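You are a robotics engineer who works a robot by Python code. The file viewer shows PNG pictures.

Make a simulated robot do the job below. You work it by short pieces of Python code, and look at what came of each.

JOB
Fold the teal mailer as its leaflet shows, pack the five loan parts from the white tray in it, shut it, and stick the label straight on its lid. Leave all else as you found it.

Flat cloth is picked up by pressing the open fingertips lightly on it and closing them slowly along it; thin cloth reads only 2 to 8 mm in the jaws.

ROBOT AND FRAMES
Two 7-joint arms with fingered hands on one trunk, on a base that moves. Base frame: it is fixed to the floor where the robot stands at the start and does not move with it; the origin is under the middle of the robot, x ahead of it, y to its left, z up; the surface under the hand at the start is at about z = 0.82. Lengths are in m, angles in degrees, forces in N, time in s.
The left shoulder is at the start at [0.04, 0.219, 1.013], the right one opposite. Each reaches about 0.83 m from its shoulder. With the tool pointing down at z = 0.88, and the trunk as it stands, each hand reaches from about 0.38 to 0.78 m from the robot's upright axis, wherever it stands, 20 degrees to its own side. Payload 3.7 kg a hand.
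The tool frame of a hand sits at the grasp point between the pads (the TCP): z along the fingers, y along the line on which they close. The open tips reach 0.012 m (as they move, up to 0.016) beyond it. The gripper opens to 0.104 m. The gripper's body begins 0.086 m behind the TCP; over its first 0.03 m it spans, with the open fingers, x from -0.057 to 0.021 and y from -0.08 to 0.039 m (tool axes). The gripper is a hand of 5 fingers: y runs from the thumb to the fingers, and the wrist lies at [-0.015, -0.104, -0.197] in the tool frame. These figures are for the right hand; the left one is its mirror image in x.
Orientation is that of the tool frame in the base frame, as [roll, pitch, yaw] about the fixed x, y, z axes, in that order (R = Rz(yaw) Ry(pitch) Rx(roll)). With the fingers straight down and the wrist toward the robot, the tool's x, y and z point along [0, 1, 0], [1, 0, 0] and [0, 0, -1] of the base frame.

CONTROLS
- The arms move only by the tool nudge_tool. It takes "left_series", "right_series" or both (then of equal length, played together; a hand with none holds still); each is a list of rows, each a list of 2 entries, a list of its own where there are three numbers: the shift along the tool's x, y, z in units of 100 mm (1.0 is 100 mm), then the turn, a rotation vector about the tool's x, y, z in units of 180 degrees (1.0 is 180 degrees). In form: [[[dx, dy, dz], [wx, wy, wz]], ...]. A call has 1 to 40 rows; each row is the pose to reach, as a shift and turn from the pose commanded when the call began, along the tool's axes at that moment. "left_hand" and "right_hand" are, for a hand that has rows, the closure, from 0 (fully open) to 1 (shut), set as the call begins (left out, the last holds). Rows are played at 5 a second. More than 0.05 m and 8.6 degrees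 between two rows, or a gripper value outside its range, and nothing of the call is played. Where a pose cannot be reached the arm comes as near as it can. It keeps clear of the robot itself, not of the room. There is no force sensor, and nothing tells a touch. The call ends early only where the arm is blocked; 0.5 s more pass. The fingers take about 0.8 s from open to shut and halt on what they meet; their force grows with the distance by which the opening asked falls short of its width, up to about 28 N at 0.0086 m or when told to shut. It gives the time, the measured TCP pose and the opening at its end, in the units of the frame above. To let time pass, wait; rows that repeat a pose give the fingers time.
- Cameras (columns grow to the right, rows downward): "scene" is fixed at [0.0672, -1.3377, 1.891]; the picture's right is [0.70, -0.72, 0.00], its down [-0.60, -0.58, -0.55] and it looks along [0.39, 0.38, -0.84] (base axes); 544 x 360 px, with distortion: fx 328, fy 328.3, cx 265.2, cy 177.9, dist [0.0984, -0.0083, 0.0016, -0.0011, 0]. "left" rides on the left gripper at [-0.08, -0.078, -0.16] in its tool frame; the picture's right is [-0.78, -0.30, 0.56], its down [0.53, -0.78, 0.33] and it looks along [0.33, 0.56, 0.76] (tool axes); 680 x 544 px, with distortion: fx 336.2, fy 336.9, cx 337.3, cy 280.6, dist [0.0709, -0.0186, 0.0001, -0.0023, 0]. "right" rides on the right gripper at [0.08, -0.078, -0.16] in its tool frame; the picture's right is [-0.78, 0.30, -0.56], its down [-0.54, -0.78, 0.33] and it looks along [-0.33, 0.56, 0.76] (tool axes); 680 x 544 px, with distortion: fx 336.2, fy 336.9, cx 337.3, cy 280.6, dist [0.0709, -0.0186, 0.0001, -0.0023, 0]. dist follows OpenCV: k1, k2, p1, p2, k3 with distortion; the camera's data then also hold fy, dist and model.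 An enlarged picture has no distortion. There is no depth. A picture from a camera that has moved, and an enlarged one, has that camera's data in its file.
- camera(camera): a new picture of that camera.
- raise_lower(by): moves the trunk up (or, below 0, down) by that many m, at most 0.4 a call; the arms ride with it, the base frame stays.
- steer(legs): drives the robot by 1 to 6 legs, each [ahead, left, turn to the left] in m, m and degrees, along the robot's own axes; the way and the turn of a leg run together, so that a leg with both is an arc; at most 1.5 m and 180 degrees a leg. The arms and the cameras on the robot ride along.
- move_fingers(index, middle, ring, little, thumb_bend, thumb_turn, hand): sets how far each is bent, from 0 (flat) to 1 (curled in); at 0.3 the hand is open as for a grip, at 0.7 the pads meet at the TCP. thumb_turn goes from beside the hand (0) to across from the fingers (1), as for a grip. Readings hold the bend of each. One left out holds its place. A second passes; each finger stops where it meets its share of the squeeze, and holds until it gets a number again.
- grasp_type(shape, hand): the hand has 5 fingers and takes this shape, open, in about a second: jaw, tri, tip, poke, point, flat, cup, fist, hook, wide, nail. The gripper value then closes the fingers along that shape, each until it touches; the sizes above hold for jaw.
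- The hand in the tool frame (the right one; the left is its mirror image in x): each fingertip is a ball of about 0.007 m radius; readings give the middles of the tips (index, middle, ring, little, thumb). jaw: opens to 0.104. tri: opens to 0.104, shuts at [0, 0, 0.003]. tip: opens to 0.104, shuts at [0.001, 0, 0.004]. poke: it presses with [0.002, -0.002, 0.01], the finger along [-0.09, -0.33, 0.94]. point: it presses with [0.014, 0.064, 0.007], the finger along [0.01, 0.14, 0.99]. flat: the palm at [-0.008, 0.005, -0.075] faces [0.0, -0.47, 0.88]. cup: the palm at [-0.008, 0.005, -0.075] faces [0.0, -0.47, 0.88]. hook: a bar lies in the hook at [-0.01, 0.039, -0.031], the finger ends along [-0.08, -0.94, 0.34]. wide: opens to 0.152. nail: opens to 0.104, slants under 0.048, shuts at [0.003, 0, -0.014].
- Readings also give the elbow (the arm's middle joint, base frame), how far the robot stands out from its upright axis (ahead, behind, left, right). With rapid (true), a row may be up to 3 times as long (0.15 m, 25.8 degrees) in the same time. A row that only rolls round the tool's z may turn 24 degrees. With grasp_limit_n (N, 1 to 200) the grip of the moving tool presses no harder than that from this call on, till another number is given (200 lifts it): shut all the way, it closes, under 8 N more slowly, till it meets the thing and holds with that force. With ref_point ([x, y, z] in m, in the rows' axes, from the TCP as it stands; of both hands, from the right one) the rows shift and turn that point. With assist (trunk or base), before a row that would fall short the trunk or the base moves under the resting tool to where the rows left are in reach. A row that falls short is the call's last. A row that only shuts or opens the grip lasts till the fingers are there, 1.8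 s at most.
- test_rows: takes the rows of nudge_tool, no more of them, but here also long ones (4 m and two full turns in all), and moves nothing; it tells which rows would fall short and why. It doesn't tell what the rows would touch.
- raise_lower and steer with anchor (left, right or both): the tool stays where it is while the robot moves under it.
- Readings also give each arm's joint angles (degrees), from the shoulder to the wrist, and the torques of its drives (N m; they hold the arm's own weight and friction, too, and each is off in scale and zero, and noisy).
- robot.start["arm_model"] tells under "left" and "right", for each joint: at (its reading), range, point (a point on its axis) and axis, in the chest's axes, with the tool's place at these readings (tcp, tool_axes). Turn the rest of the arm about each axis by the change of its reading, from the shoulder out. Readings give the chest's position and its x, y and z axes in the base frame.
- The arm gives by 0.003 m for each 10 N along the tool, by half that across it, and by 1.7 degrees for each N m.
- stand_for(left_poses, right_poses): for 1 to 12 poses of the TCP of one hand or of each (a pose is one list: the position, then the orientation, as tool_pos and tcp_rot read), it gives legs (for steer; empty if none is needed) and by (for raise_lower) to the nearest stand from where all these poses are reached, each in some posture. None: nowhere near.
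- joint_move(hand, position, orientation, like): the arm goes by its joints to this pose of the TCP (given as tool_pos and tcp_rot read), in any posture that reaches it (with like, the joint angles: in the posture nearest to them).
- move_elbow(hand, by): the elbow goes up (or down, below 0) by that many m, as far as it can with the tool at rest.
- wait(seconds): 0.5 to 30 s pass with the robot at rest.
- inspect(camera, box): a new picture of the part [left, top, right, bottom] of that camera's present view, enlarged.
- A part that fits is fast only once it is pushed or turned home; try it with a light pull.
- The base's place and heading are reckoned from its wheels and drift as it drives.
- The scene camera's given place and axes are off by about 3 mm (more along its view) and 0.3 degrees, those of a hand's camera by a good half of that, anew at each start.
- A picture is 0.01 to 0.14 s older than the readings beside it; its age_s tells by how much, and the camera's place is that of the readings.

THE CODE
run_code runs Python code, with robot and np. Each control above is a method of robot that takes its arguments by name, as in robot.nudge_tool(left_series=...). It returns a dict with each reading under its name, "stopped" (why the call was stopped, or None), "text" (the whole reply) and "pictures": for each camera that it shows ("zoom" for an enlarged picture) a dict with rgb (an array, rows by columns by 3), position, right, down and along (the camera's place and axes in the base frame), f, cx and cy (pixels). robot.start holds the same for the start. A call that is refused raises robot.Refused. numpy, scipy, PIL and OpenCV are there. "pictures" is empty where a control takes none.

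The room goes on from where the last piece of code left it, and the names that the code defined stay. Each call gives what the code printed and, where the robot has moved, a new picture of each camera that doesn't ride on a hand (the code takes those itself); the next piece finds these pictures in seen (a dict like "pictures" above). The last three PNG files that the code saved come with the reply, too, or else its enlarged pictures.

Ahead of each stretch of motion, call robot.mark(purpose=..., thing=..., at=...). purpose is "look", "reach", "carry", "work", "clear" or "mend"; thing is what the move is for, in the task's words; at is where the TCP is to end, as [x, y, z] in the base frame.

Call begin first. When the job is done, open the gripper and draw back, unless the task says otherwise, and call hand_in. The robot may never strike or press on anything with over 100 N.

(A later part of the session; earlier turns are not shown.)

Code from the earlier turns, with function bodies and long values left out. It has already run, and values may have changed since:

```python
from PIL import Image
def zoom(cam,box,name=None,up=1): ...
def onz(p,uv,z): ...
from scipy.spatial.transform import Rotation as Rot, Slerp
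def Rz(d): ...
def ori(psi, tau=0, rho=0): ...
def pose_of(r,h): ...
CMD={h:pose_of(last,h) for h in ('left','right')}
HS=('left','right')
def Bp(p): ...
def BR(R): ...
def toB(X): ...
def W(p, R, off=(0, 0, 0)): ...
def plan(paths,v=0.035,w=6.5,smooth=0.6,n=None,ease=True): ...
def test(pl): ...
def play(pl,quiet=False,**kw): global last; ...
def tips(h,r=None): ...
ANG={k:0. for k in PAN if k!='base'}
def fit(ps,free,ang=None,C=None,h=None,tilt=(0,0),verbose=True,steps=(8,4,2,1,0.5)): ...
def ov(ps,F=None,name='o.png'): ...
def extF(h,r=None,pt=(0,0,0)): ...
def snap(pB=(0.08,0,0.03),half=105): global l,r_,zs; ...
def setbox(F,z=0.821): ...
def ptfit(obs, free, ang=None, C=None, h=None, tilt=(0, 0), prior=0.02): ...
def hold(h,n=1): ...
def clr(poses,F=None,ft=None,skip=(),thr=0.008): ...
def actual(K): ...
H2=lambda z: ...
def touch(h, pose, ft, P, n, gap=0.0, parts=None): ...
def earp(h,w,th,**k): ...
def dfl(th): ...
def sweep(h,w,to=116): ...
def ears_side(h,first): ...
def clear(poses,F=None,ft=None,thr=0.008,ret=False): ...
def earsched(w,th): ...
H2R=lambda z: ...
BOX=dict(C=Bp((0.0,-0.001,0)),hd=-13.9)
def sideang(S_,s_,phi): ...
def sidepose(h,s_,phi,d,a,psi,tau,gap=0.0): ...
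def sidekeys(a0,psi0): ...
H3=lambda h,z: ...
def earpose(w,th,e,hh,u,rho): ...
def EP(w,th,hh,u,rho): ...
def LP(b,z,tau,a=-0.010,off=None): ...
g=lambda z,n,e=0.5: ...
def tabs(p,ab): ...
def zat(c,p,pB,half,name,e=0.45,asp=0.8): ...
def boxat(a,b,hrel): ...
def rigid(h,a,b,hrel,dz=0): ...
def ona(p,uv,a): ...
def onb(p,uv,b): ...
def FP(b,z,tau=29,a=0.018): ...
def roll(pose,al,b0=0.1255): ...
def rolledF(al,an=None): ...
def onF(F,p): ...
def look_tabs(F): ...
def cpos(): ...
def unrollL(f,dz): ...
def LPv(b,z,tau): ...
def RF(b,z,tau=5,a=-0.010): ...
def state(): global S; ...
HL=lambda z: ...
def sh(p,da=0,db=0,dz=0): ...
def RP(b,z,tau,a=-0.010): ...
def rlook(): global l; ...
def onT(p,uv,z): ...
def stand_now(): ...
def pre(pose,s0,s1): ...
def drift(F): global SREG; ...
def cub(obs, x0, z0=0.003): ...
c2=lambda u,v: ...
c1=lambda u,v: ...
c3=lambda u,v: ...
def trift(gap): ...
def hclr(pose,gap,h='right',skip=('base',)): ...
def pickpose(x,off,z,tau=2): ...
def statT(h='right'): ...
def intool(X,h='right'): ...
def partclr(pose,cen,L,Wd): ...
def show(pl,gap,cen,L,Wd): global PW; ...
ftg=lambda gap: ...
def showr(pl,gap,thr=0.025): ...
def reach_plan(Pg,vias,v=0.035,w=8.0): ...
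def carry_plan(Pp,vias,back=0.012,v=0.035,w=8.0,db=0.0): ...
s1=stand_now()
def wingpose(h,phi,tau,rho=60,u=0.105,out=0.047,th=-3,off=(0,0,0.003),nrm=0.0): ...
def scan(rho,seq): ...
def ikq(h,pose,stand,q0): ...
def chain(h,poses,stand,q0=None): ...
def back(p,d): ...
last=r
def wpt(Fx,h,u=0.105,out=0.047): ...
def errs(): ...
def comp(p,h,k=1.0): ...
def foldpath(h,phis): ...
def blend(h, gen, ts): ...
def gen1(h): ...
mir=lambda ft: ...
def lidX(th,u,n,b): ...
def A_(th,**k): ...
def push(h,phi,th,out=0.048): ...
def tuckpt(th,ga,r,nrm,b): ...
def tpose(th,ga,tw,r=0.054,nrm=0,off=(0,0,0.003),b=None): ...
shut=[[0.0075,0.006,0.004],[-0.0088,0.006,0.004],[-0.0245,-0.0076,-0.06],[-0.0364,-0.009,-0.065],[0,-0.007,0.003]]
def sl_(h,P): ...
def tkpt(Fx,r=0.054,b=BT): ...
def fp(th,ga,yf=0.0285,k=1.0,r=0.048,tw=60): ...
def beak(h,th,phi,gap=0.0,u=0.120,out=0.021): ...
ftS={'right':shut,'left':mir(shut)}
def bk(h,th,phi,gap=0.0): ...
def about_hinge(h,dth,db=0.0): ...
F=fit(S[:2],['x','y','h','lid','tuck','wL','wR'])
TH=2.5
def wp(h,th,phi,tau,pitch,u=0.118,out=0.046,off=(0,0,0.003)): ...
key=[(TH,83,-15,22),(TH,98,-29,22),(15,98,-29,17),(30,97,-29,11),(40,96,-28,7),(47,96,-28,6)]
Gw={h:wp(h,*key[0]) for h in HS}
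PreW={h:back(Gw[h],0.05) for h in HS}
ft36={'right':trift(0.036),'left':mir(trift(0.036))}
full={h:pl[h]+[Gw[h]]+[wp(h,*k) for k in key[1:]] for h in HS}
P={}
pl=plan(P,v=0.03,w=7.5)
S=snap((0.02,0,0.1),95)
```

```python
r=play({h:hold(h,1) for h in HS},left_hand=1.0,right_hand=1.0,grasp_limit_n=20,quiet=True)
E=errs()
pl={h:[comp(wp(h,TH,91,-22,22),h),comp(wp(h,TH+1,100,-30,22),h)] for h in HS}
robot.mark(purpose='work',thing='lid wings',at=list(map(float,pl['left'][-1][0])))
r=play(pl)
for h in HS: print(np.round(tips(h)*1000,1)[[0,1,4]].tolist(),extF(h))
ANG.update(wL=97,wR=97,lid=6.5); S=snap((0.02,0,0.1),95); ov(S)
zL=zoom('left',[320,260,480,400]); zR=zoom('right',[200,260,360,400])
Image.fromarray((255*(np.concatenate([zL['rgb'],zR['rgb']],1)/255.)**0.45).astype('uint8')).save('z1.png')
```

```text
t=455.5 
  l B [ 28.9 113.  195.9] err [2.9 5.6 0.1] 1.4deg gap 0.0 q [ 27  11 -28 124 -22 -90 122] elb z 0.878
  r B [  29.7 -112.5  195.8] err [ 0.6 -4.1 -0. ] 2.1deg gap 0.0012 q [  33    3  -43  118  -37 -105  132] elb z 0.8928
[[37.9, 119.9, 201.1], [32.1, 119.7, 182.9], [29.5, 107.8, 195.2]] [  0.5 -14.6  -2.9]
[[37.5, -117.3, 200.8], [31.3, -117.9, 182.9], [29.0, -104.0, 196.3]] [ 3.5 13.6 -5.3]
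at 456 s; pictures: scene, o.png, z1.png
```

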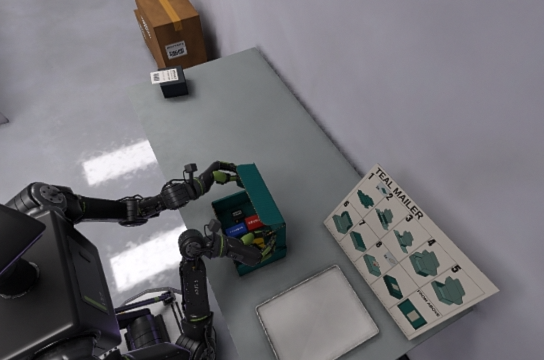

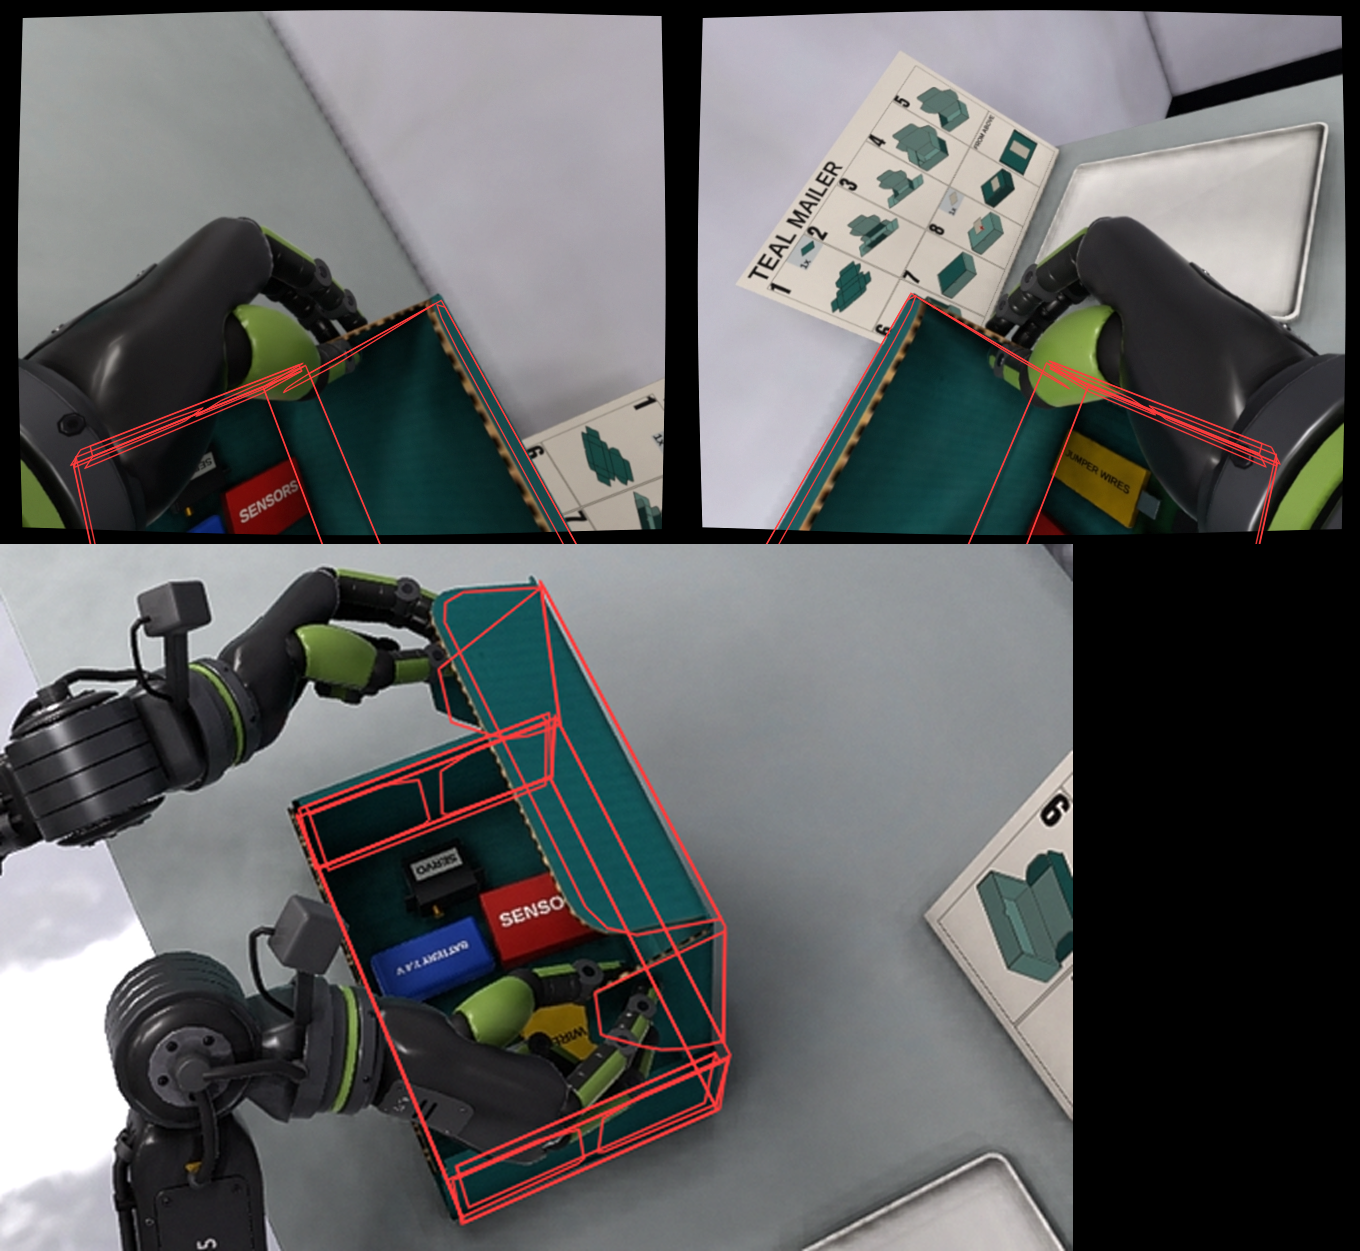

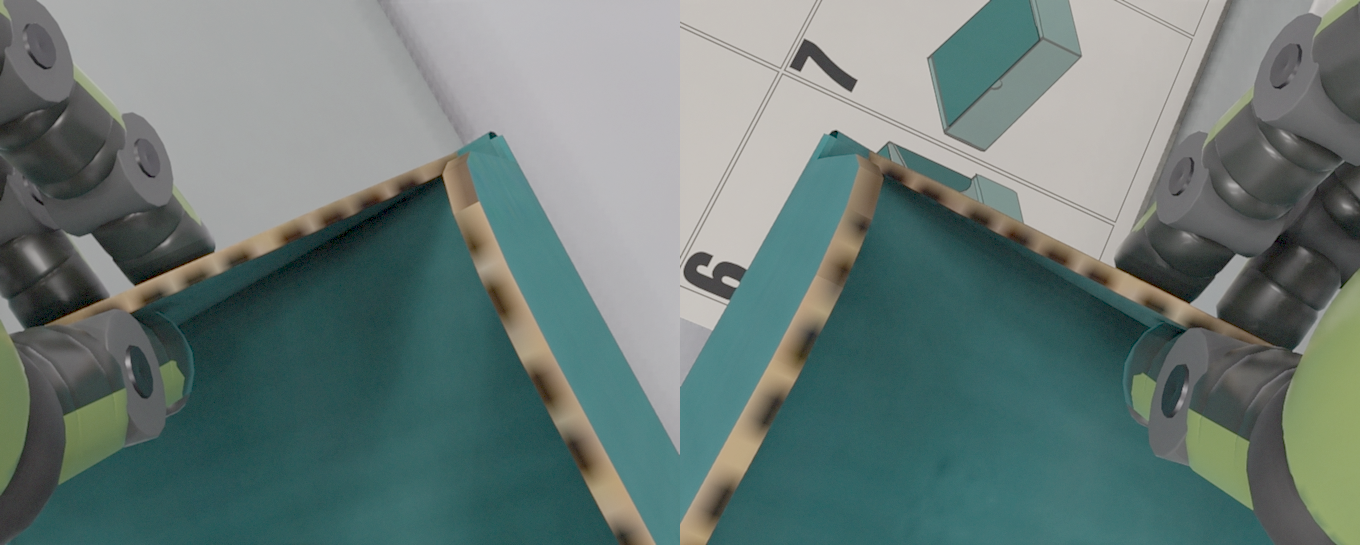

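```python
print([np.round(toB(pose_of(last,h)[0]+pose_of(last,h)[1]@[0,-0.104,-0.197])*1000) for h in HS])
seq=[(6,100,-28,20),(11,100,-27,16),(17,100,-26,12),(22,100,-26,9),(25,100,-26,8)]
pl={h:[comp(wp(h,*k),h) for k in seq] for h in HS}; print(test(pl)[:30])
robot.mark(purpose='work',thing='lid',at=list(map(float,pl['left'][-1][0])))
r=play(pl,left_hand=1.0,right_hand=1.0,grasp_limit_n=15)
for h in HS: print(np.round(tips(h)*1000,1)[[0,1,4]].tolist(),extF(h))
ANG.update(wL=95,wR=95,lid=27); S=snap((0.02,0,0.1),95); Fs=fit([S[2]],['x','y','h','lid','tuck']); ov(S,Fs)
```

```text
[array([-176.,   80.,  278.]), array([-173.,  -78.,  281.])]
every row is in reach
left fin
t=457.0 
  l B [ -8.4 110.5 169.3] err [4.4 3.4 1.3] 1.2deg gap 0.0005 q [ 14  17 -38 126 -45 -76 140] elb z 0.8512
  r B [ -10.1 -109.   168.7] err [-0.4 -0.9  0.7] 1.1deg gap 0.0002 q [ 25   8 -55 118 -57 -99 146] elb z 0.8642
[[-1.4, 117.6, 176.9], [-4.3, 117.5, 153.3], [-6.4, 104.3, 169.1]] [ -1.4 -10.   -6.8]
[[-3.7, -113.6, 176.7], [-5.6, -114.4, 160.1], [-9.9, -100.9, 169.1]] [ 0.9  9.  -8.3]
fit loss 523/23861 C in B [-4.3  5.6  0. ] hd -20.86 tilt [0 0] {'lid': 27.4, 'tuck': 57.8}
at 457 s; pictures: scene, o.png
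```

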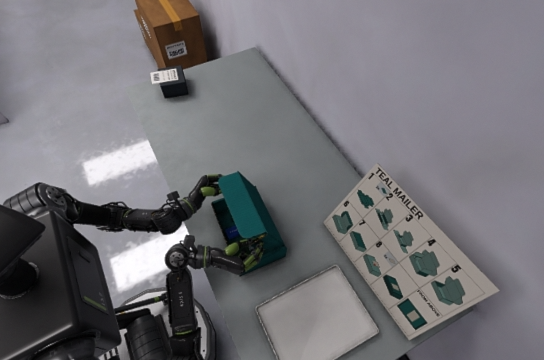

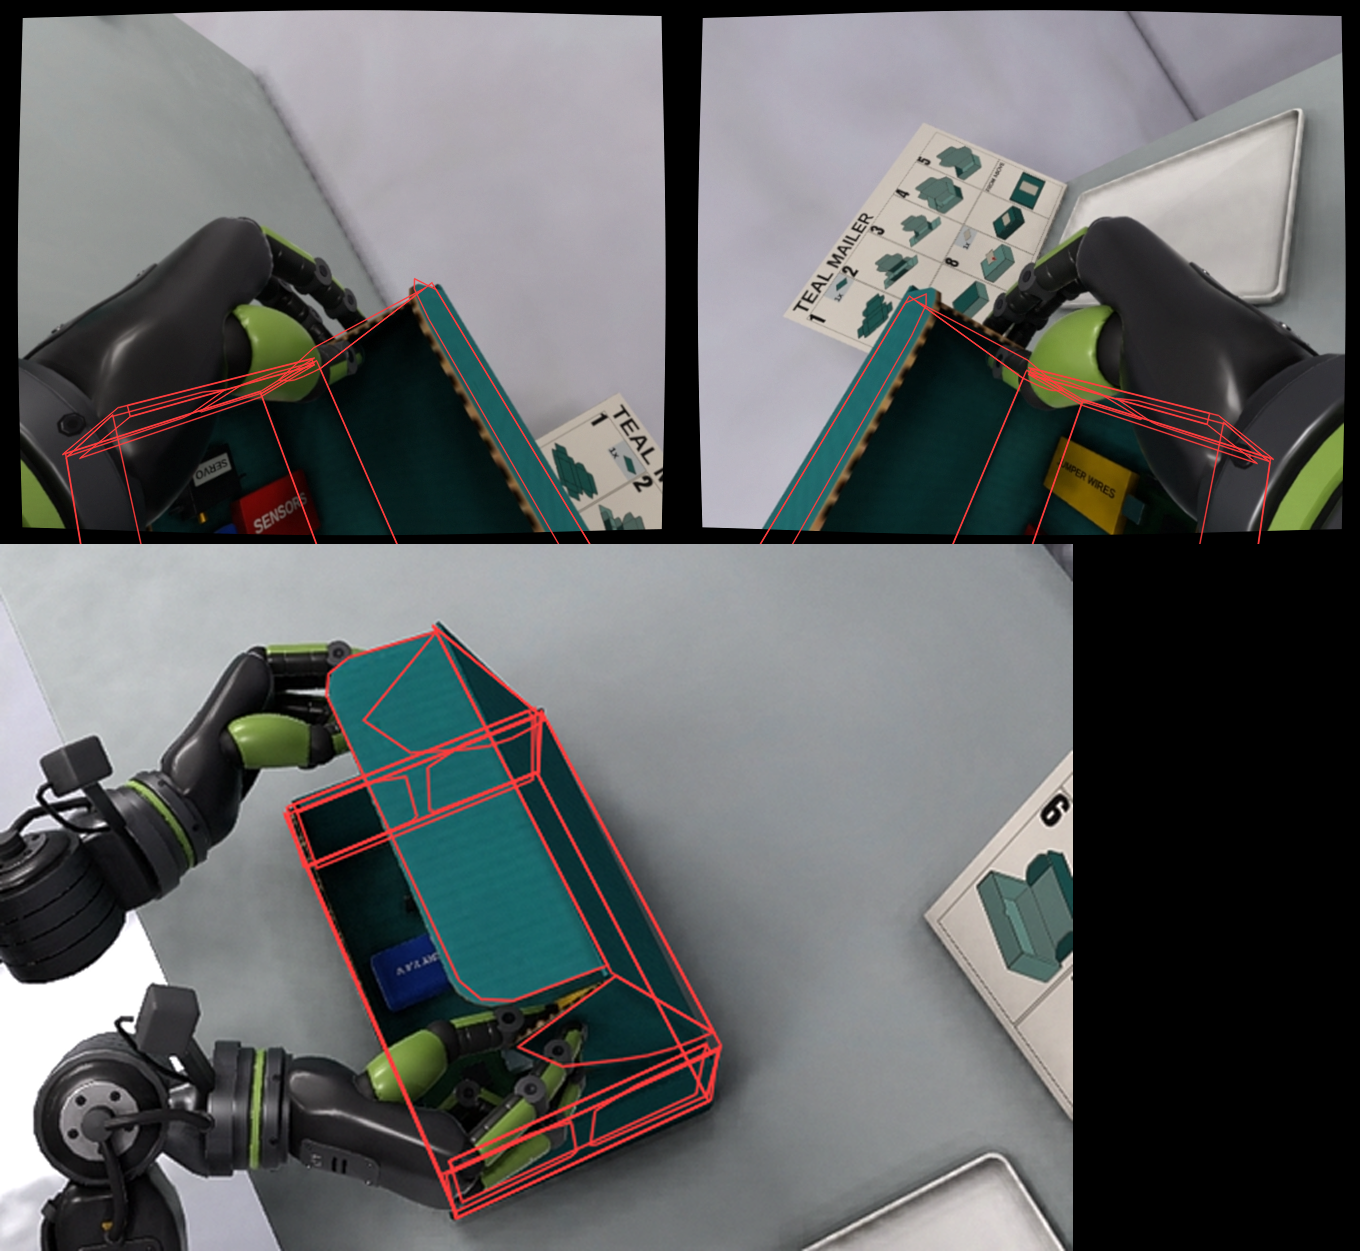

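```python
seq=[(28,99,-26,8),(34,98,-26,7),(40,97,-26,7),(45,96,-26,7),(48,96,-26,7)]
pl={h:[comp(wp(h,*k),h) for k in seq] for h in HS}; print(test(pl)[:30])
robot.mark(purpose='work',thing='lid',at=list(map(float,pl['left'][-1][0])))
r=play(pl)
for h in HS: print(np.round(tips(h)*1000,1)[[0,1,3,4]].tolist(),extF(h))
ANG.update(wL=91,wR=91,lid=49); S=snap((0.0,0,0.1),85); Fs=fit([S[2]],['x','y','h','lid','tuck']); ov(S,Fs)
```

```text
every row is in reach
left fin
t=458.4 
  l B [-38.2 112.9 125.9] err [1.9 2.4 0.8] 1.0deg gap 0.0001 q [  5  23 -38 127 -48 -68 149] elb z 0.8553
  r B [ -38.6 -113.5  125.7] err [-1.6 -1.9  0.6] 0.9deg gap 0.0008 q [ 16  13 -58 120 -61 -92 153] elb z 0.8495
[[-31.8, 118.9, 134.9], [-31.3, 119.4, 120.1], [-110.2, 131.1, 96.8], [-37.8, 104.4, 124.2]] [ 0.9 -8.9 -7.6]
[[-32.6, -117.0, 132.7], [-33.3, -118.2, 118.0], [-111.0, -131.6, 97.5], [-40.3, -104.2, 124.4]] [ 1.1  6.3 -7.2]
fit loss 235/40851 C in B [-6.7  3.9  0. ] hd -22.44 tilt [0 0] {'lid': 49.6, 'tuck': 56.3}
at 458 s; pictures: scene, o.png
```

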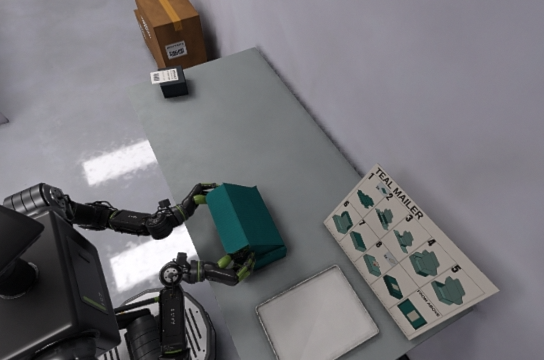

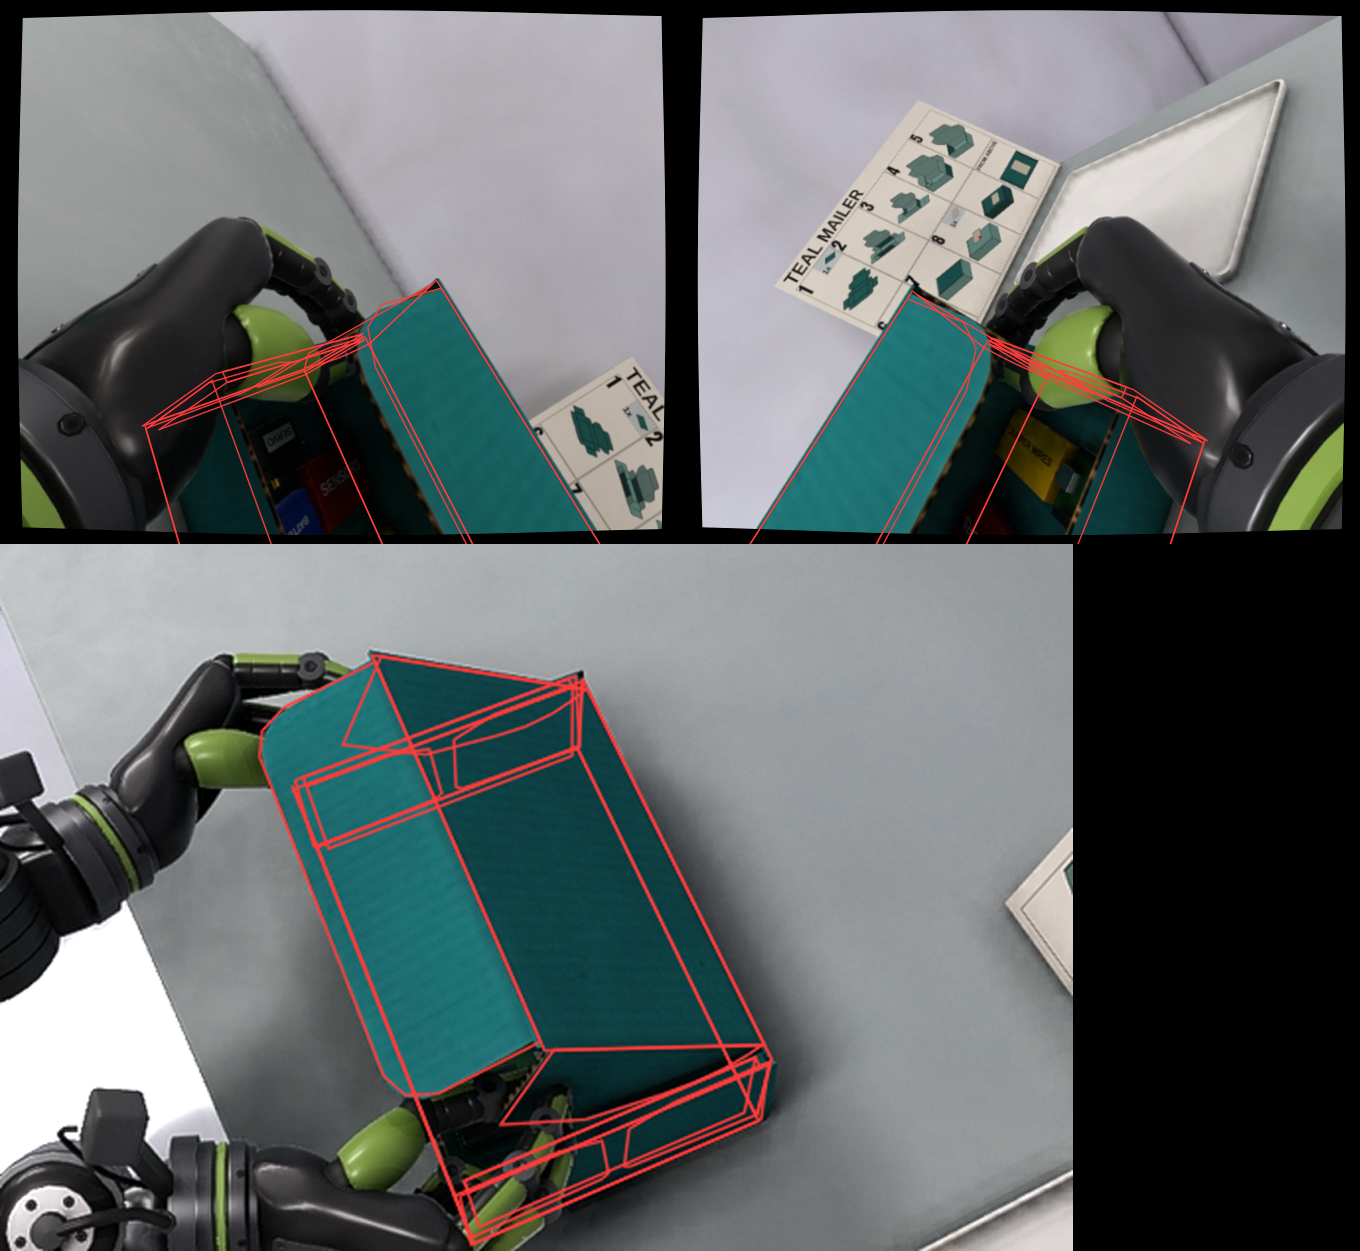

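```python
pl={h:[comp(wp(h,*k),h) for k in ((52,95,-26,8),(56,95,-26,8))] for h in HS}
print(clr({h:pl[h][-1] for h in HS},F=A_(55,wL=90,wR=90,tuck=45),ft=ftS,thr=0.012,skip=('/e','/wL','/wR')),test(pl)[:30])
robot.mark(purpose='work',thing='lid',at=list(map(float,pl['left'][-1][0])))
r=play(pl); print([extF(h) for h in HS])
BOX['C']=Bp((-0.003,0,0)); BT=-0.072
Lh=W((-0.02,BT,0.275),ori(0,0)); Rs=W((0.118,-0.099,0.041),ori(0,-25,55))
sL,sR=sl_('left',Lh),sl_('right',Rs)
Lw=[(Bp((-0.085,0.115,0.12)),sL(0.0).as_matrix()),(Bp((-0.125,0.105,0.18)),sL(0.25).as_matrix()),(Bp((-0.105,0.02,0.265)),sL(0.7).as_matrix()),Lh]
Rw=[(Bp((-0.085,-0.118,0.12)),sR(0.0).as_matrix()),(Bp((-0.085,-0.185,0.125)),sR(0.25).as_matrix()),(Bp((0.03,-0.20,0.10)),sR(0.65).as_matrix()),(Bp((0.12,-0.17,0.065)),sR(0.92).as_matrix()),Rs]
pl=plan({'left':Lw,'right':Rw},v=0.033,w=7.5); ft60={'right':trift(0.03),'left':mir(trift(0.036))}
for i in range(len(pl['left'])): print(i,clr({h:pl[h][i] for h in HS},F=A_(33,wL=87,wR=87,tuck=58),thr=0.014,skip=('/e',),ft=ft60),'|',clr({h:pl[h][i] for h in HS},F=A_(22,wL=87,wR=87,tuck=58),thr=0.01,skip=('/e',),ft=ft60))
print(test(pl)[:30])
```

```text
l.ring/F:7 l.little/F:7 l.middle/sL:11 l.ring/sL:6 l.little/sL:6 l.middle/rL:11 l.ring/rL:7 l.little/rL:9 l.middle/iL:11 r.ring/F:8 r.little/F:8 r.middle/sR:11 r.ring/sR:5 r.little/sR:6 r.middle/rR:11 r.ring/rR:7 r.little/rR:9 r.middle/iR:11 r.ring/iR:12 every row is in reach
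left fin
t=459.3 
  l B [-42.  113.4 107.3] err [ 3.3  2.  -0.9] 1.0deg gap 0.0001 q [  3  25 -39 126 -48 -66 152] elb z 0.8554
  r B [ -43.4 -112.7  110. ] err [-1.3 -0.3  1.8] 0.4deg gap 0.0006 q [ 14  14 -58 119 -60 -90 155] elb z 0.8493
[array([ 0.1, -6.8, -7.1]), array([ 0.4,  4.7, -6.1])]
0 r.ring/sR:13 | 
1  | 
2  | 
3  | 
4  | 
5  | 
6  | 
7  | 
8  | 
9  | 
10  | 
11  | 
12  | 
13  | 
14  | 
15 r.thumb/K:2 r.thumb/sR:3 r.thumb/rR:13 r.thumb/iR:10 | r.thumb/K:2 r.thumb/sR:3 r.thumb/iR:10
16 r.thumb/K:-3 r.thumb/lid:11 r.thumb/sR:-2 r.thumb/rR:11 r.thumb/iR:5 r.thumb/wR:13 | r.thumb/K:-3 r.thumb/sR:-2 r.thumb/iR:5
left hand would fall short: ro
at 459 s; pictures: scene
```

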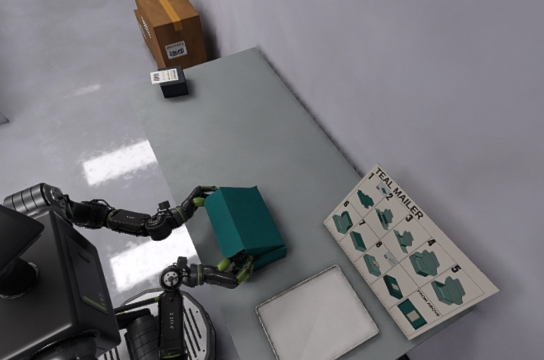

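```python
print(test(pl)[:900])
def exitplan(Lw):
    return plan({'left':Lw,'right':Rw},v=0.033,w=7.5)
Lw=[(Bp((-0.078,0.125,0.118)),sL(0.05).as_matrix()),(Bp((-0.092,0.165,0.17)),sL(0.3).as_matrix()),(Bp((-0.085,0.13,0.255)),sL(0.6).as_matrix()),(Bp((-0.05,0.02,0.28)),sL(0.85).as_matrix()),Lh]
pl=exitplan(Lw); print(test(pl)[:900])
for i in range(len(pl['left'])): print(i,clr({h:pl[h][i] for h in HS},F=A_(36,wL=87,wR=87,tuck=58),thr=0.014,skip=('/e',),ft=ft60),'|',clr({h:pl[h][i] for h in HS},F=A_(22,wL=87,wR=87,tuck=58),thr=0.01,skip=('/e',),ft=ft60))
```

```text
left hand would fall short: row 4, 5, 6, 7, 8, 9, 10, 11, 12, 13, 14, 15, 16, 17 (row 4: joint 4 at its end (1 is at the shoulder); short by 0.012 m and 4.0 degrees; another posture of the arm reaches the last pose; with assist the robot looks for a place from which the rows are in reach)
left fingertips at the last pose, as now bent (base frame): [[0.326, -1.043, 1.092], [0.333, -1.03, 1.09], [0.329, -1.007, 1.16], [0.332, -0.996, 1.166], [0.317, -1.029, 1.091]]
right fingertips at the last pose, as now bent (base frame): [[0.444, -1.1, 0.862], [0.442, -1.107, 0.849], [0.436, -1.176, 0.874], [0.434, -1.186, 0.867], [0.429, -1.105, 0.857]]
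left hand would fall short: row 4, 5, 6, 7, 8, 9, 10, 11, 12, 13, 14 (row 4: joint 4 at its end (1 is at the shoulder); short by 0.003 m and 1.0 degrees; another posture of the arm reaches the last pose; with assist the robot looks for a place from which the rows are in reach)
left fingertips at the last pose, as now bent (base frame): [[0.326, -1.043, 1.092], [0.333, -1.03, 1.09], [0.329, -1.007, 1.16], [0.332, -0.996, 1.166], [0.317, -1.029, 1.091]]
right fingertips at the last pose, as now bent (base frame): [[0.444, -1.1, 0.862], [0.442, -1.107, 0.849], [0.436, -1.176, 0.874], [0.434, -1.186, 0.867], [0.429, -1.105, 0.857]]
0 r.ring/sR:13 r.index/wR:12 | 
1  | 
2  | 
3  | 
4  | 
5  | 
6  | 
7  | 
8  | 
9  | 
10  | 
11  | 
12  | 
13  | 
14  | 
15 r.thumb/K:2 r.thumb/sR:3 r.thumb/rR:13 r.thumb/iR:10 | r.thumb/K:2 r.thumb/sR:3 r.thumb/iR:10
16 r.thumb/K:-3 r.thumb/lid:11 r.thumb/sR:-2 r.thumb/rR:11 r.thumb/iR:5 r.thumb/wR:13 | r.thumb/K:-3 r.thumb/sR:-2 r.thumb/iR:5
at 459 s; pictures: scene
```

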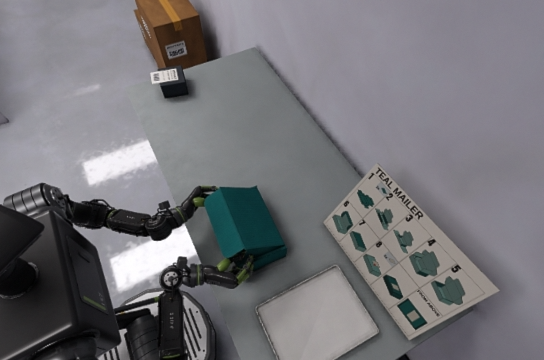

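```python
pl={h:[sh(CMD[h],0,(1 if h=='left' else -1)*0.003,0.001),sh(CMD[h],-0.008,(1 if h=='left' else -1)*0.005,0.003),sh(CMD[h],-0.022,(1 if h=='left' else -1)*0.007,0.005)] for h in HS}
robot.mark(purpose='clear',thing='lid wings',at=list(map(float,pl['left'][-1][0])))
r=play(pl,left_hand=0.68,right_hand=0.72)
for h in HS: print(np.round(tips(h)*1000,1)[[0,1,3,4]].tolist(),extF(h))
ANG.update(wL=87,wR=87,lid=38,tuck=58); S=snap((0.0,0,0.1),85); Fs=fit([S[2]],['x','y','h','lid','tuck']); ov(S,Fs)
```

```text
t=460.5 
  l B [-59.8 118.6 111.4] err [ 4.4  0.2 -1.8] 0.3deg gap 0.0342 q [  0  28 -38 131 -48 -67 152] elb z 0.862
  r B [ -60.8 -119.3  110.7] err [ 0.3  0.1 -2.5] 0.9deg gap 0.0296 q [ 12  16 -59 123 -62 -92 153] elb z 0.8469
[[-46.6, 139.5, 118.9], [-48.1, 139.0, 101.3], [-126.5, 134.5, 82.9], [-66.5, 94.2, 112.4]] [ 4.9 -0.2 -5.7]
[[-47.7, -137.2, 118.1], [-49.9, -138.5, 100.9], [-128.1, -136.7, 84.1], [-66.1, -97.5, 112.1]] [-1.  -0.5 -0.8]
fit loss 191/35890 C in B [-0.8  5.4  0. ] hd -21.78 tilt [0 0] {'lid': 32.5, 'tuck': 60.6}
at 460 s; pictures: scene, o.png
```

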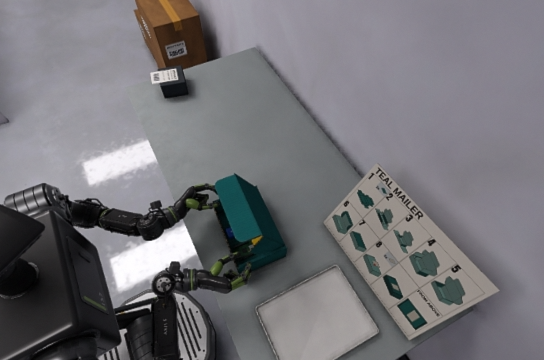

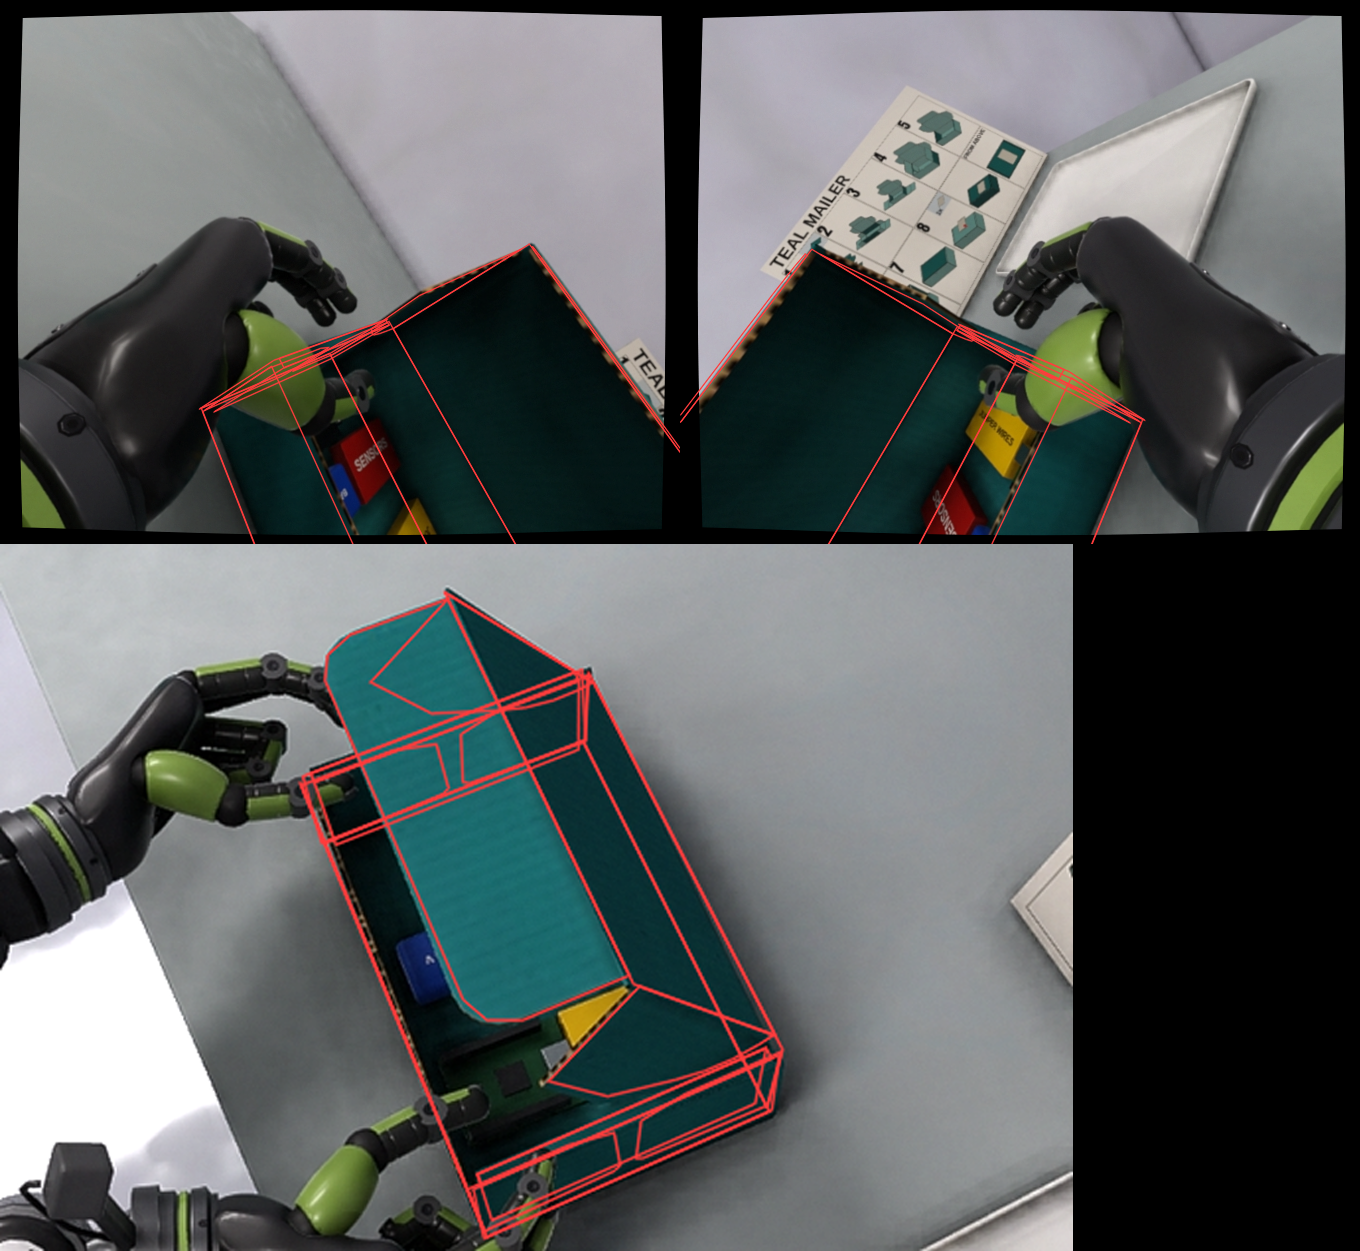

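```python
F=fit(S[:2],['x','y','lid','tuck']); ANG.update(lid=32.5,tuck=60.5); BOX['C']=Bp((0.001,0.002,0))
def corner(th,ga,half=0.036,r=0.05,b=None,nth=-0.0095):
    b=BT if b is None else b
    Pt=tuckpt(th,ga,r,nth,b); us=np.linspace(0.158,0.05,500); Pf=np.array([lidX(th,u,-0.008,b) for u in us])
    i=np.argmax(np.linalg.norm(Pf-Pt,axis=1)>2*half); d=Pf[i]-Pt; tw=np.degrees(np.arctan2(d[2],d[0]))+0.8
    return W(Pt,ori(0,tw),(0,-half,0.003)),us[i],tw
ftL={'left':mir(trift(0.058))}
seqC=[(29,62),(32,75),(38,85),(46,92),(54,97),(58,98),(64,97),(69,93)]
for th,ga in seqC:
    p,u,tw=corner(th,ga); print(th,ga,np.round(toB(p[0])*1000),'u %.3f tw %.0f'%(u,tw),clr({'left':p},F=A_(th,tuck=ga),ft=ftL,thr=0.012,skip=('/e',)),'tip',np.round(tuckpt(th,ga,0.071,0,0)[[0,2]]*1000))
p0=corner(29,60)[0]; Lh=(sh(p0,0.004,0,0.03)[0],BR(ori(0,-12)))
Rs=W((0.116,-0.099,0.042),ori(0,-25,55)); sL,sR=sl_('left',Lh),sl_('right',Rs)
Lw=[(Bp((-0.062,0.165,0.125)),BR(ori(62,-15,-72))),(Bp((-0.03,0.19,0.19)),BR(ori(30,-12,-55))),(Bp((0.0,0.135,0.275)),BR(ori(8,-12,-25))),(Bp((0.0,0.0,0.275)),BR(ori(0,-12,-5))),Lh]
Rw=[(Bp((-0.06,-0.175,0.12)),sR(0.15).as_matrix()),(Bp((0.03,-0.195,0.10)),sR(0.6).as_matrix()),(Bp((0.12,-0.165,0.065)),sR(0.92).as_matrix()),Rs]
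pl=plan({'left':Lw,'right':Rw},v=0.035,w=8)
for i in range(len(pl['left'])): print(i,clr({h:pl[h][i] for h in HS},thr=0.014,skip=('/e',),ft=dict(ftL,right=shut) if i>3 else None))
print(test({'left':pl['left']+[corner(*k)[0] for k in seqC],'right':pl['right']+[Rs]*len(seqC)})[:500])
```

```text
fit loss 1911/52097 C in B [0.8 2.1 0. ] hd -21.83 tilt [0 0] {'lid': 45.6, 'tuck': 68.3}
29 62 [ -7. -72. 218.] u 0.137 tw -19 l.index/lid:0 l.middle/lid:0 l.thumb/tuck:1 tip [-63. 217.]
32 75 [-13. -72. 206.] u 0.133 tw -9 l.index/lid:0 l.middle/lid:0 l.thumb/tuck:1 tip [-67. 193.]
38 85 [-24. -72. 189.] u 0.129 tw 1 l.index/lid:0 l.middle/lid:0 l.thumb/tuck:1 tip [-72. 166.]
46 92 [-35. -72. 168.] u 0.124 tw 11 l.index/lid:0 l.middle/lid:0 l.ring/lid:11 l.ring/tuck:11 l.thumb/tuck:1 tip [-77. 137.]
54 97 [-43. -72. 148.] u 0.121 tw 19 l.index/lid:0 l.middle/lid:0 l.ring/lid:9 l.ring/tuck:9 l.thumb/tuck:1 tip [-78. 110.]
58 98 [-47. -72. 138.] u 0.120 tw 24 l.index/lid:0 l.middle/lid:0 l.ring/lid:9 l.ring/tuck:9 l.thumb/tuck:1 tip [-78.  98.]
64 97 [-53. -72. 125.] u 0.121 tw 29 l.index/lid:0 l.middle/lid:0 l.ring/lid:9 l.ring/tuck:9 l.thumb/tuck:1 tip [-81.  81.]
69 93 [-59. -72. 114.] u 0.124 tw 34 l.thumb/F:5 l.index/lid:0 l.middle/lid:0 l.ring/lid:10 l.ring/tuck:10 l.thumb/tuck:1 tip [-85.  68.]
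0 
1 
2 
3 
4 
5 
6 
7 
8 
9 
10 
11 
12 
13 
14 
15 
16 
17 r.thumb/K:8 r.thumb/sR:9
18 r.thumb/K:5 r.thumb/sR:7 r.thumb/iR:13
every row is in reach
left fingertips at the last pose, as now bent (base frame): [[0.306, -1.032, 0.944], [0.312, -1.017, 0.944], [0.263, -0.978, 0.979], [0.264, -0.966, 0.983], [0.271, -1.008, 0.917]]
right fingertips at the last pose, as now bent (base frame): [[0.46, -1.096, 0.859], [0.457, -1.106, 0.845], [0.433, -1.167, 0.872], [0.431, -1.178, 0.864], [0.416, -1.101, 0.863]]
at 460 s; pictures: scene
```

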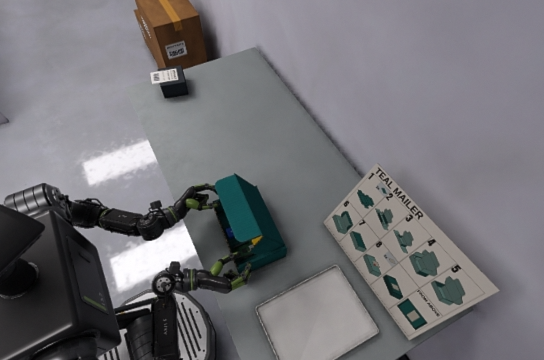

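```python
robot.mark(purpose='reach',thing='lid and tuck flap',at=list(map(float,Lh[0])))
r=play(pl,left_hand=0.445,right_hand=0.97)
for h in HS: print(np.round(tips(h)*1000,1)[[0,1,4]].tolist(),extF(h))
S=snap((0.02,0,0.1),95); FL_=fit([S[0]],['x','y','lid','tuck']); FR_=fit([S[1]],['x','y']); Fs=fit([S[2]],['x','y','h','lid','tuck']); ov(S)
zR=zoom('right',[270,330,400,440]); g(zR,'z1.png',0.4)
```

```text
t=465.9 
  l B [  0.8 -73.1 246.8] err [ 3.4 -1.1 -2. ] 0.4deg gap 0.0569 q [ 99   8 -75  80  73 -98  64] elb z 1.1965
  r B [115.5 -99.7  37.4] err [-0.5 -0.7 -4.6] 0.8deg gap 0.0019 q [  91   19 -141   45   22   47  157] elb z 1.1252
[[34.8, -81.9, 235.3], [34.9, -65.1, 236.6], [-35.7, -72.6, 252.3]] [-2.1  1.3  0.8]
[[120.7, -88.9, 40.3], [122.1, -98.3, 26.9], [106.3, -101.1, 38.4]] [ 0.2 -0.7 -0.2]
fit loss 2862/35236 C in B [ 2.9 -6.7  0. ] hd -21.83 tilt [0 0] {'lid': 32.4, 'tuck': 53.2}
fit loss 3114/71123 C in B [  4.4 -16.7   0. ] hd -21.83 tilt [0 0] {}
fit loss 291/17307 C in B [3.6 0.4 0. ] hd -25.14 tilt [0 0] {'lid': 39.0, 'tuck': 84.7}
at 466 s; pictures: scene, o.png, z1.png
```

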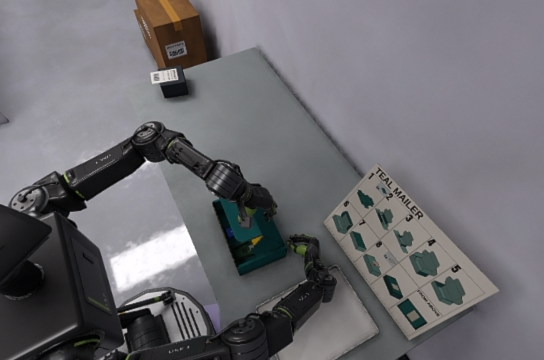

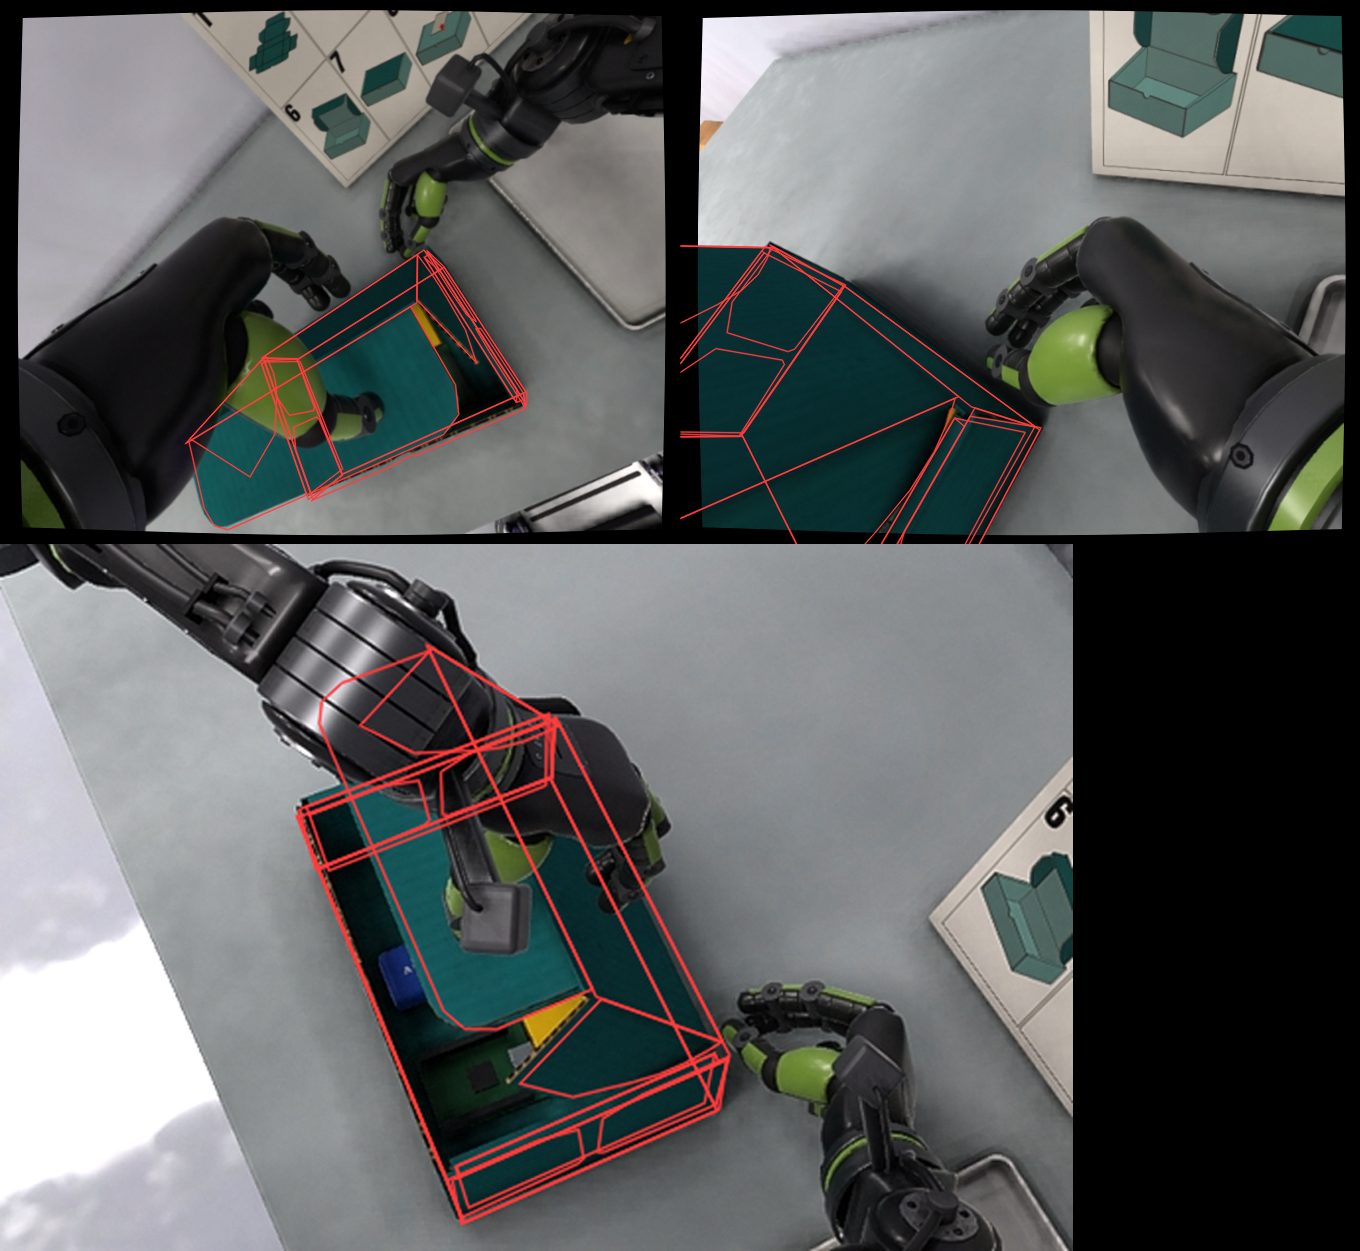

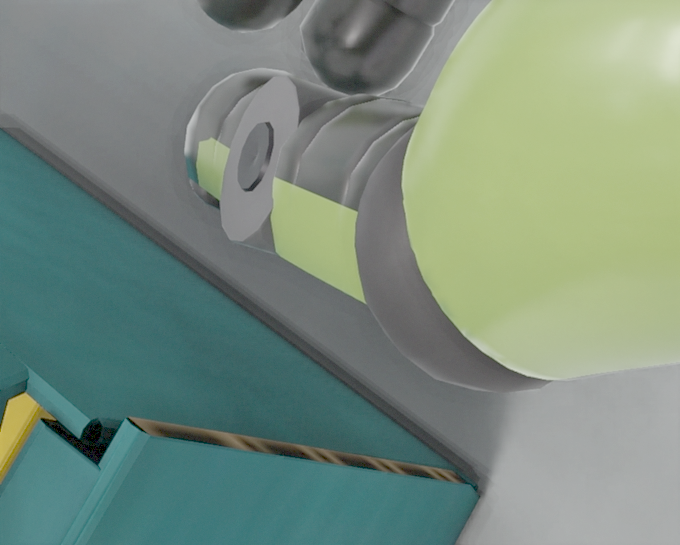

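```python
wall0=onz(zR,np.array([[5.,131],[478,492]]),0.8215); print('wall foot (right cam)',np.round(toB(wall0)*1000,1))
print('edge',np.round(toB(onz(zR,np.array([245.,247]),0.821+0.047))*1000,1))
zL=zoom('left',[380,230,560,440]); g(zL,'z1.png',0.45); print(zL['rgb'].shape)
```

```text
wall foot (right cam) [[  85.1  -36.9    0.5]
 [  83.1 -125.4    0.5]]
edge [[  96.6 -108.    47. ]]
(545, 680, 3)
at 466 s; pictures: z1.png
```

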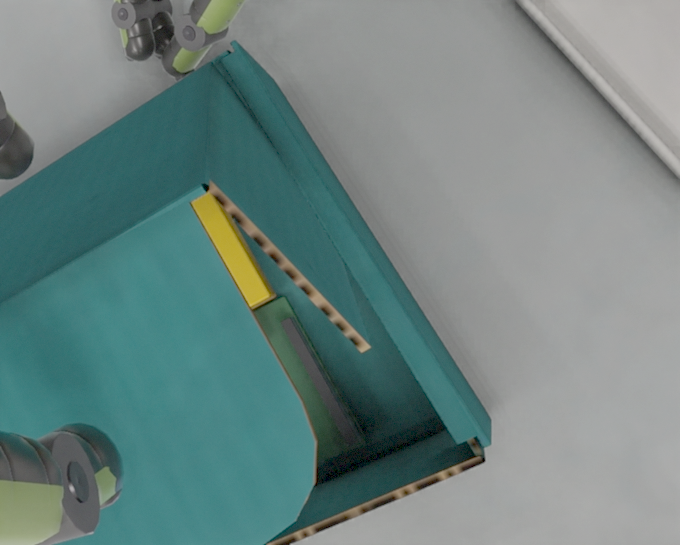

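```python
Fp=ptfit([(zL,'F',(-159,-122),(484,459)),(zL,'lid',(318,-114),(207,186)),(zL,'wR',(287,-182.5),(366,349)),(zL,'lid',(159,-114),(214,66))],['x','y','z','lid','wR'],prior=0.05)
E=errs(); DL=toB(Fp[1]); DL[2]=0; print(DL)
```

```text
res mm [1.5 1.  1.9 1.1] C in B [ 0.8  0.6 -8.9] hd -21.83 tilt [0 0] {'lid': 32.1, 'wR': 87.1}
[0.0008 0.0006 0.    ]
at 466 s; pictures: none, as the robot has not moved
```

```python
BOX['C']=Bp((0.002,-0.001,0))
Lrows=[comp(sh(corner(29,60)[0],0.002,0,0.012),'left')]
Lrows[0]=(Lrows[0][0],BR(ori(0,-14)))
p,_,_=corner(30,68); Lrows.append(comp((p[0],BR(ori(0,-12))),'left'))
Lrows+=[comp(corner(*k)[0],'left') for k in ((33,77),(38,85),(43,90),(48,94),(53,97),(56,98),(58,98.5))]
Rb=sh(CMD['right'],-0.0095,0.001,0.001)
pl={'left':Lrows,'right':[sh(CMD['right'],-0.005,0.0005,0.0005)]+[Rb]*(len(Lrows)-1)}
print(test(pl)[:30])
robot.mark(purpose='work',thing='lid and tuck flap',at=list(map(float,Lrows[-1][0])))
r=play(pl)
for h in HS: print(np.round(tips(h)*1000,1)[[0,1,4]].tolist(),extF(h))
ANG.update(lid=61,tuck=95); S=snap((-0.02,0,0.08),70); Fs=fit([S[2]],['x','y','h','lid','tuck']); ov(S)
```

```text
every row is in reach
left fin
t=468.3 
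  l B [-48.7 -70.1 140.1] err [ 1.1  0.7 -0.2] 0.6deg gap 0.0582 q [ 89  15 -96 121  26 -97 100] elb z 1.1267
  r B [103.7 -96.7  39.1] err [-0.8  0.3 -3.9] 0.9deg gap 0.0032 q [  92   21 -139   51   20   44  158] elb z 1.1319
[[-14.3, -78.9, 150.5], [-14.9, -62.1, 151.4], [-80.9, -70.6, 122.9]] [ 1.1  1.  -3.7]
[[108.9, -85.8, 42.0], [110.3, -95.3, 28.6], [94.6, -98.1, 40.1]] [-0.9  0.1 -1.4]
fit loss 278/49170 C in B [-1.3  3.1  0. ] hd -21.75 tilt [0 0] {'lid': 62.2, 'tuck': 89.6}
at 468 s; pictures: scene, o.png
```

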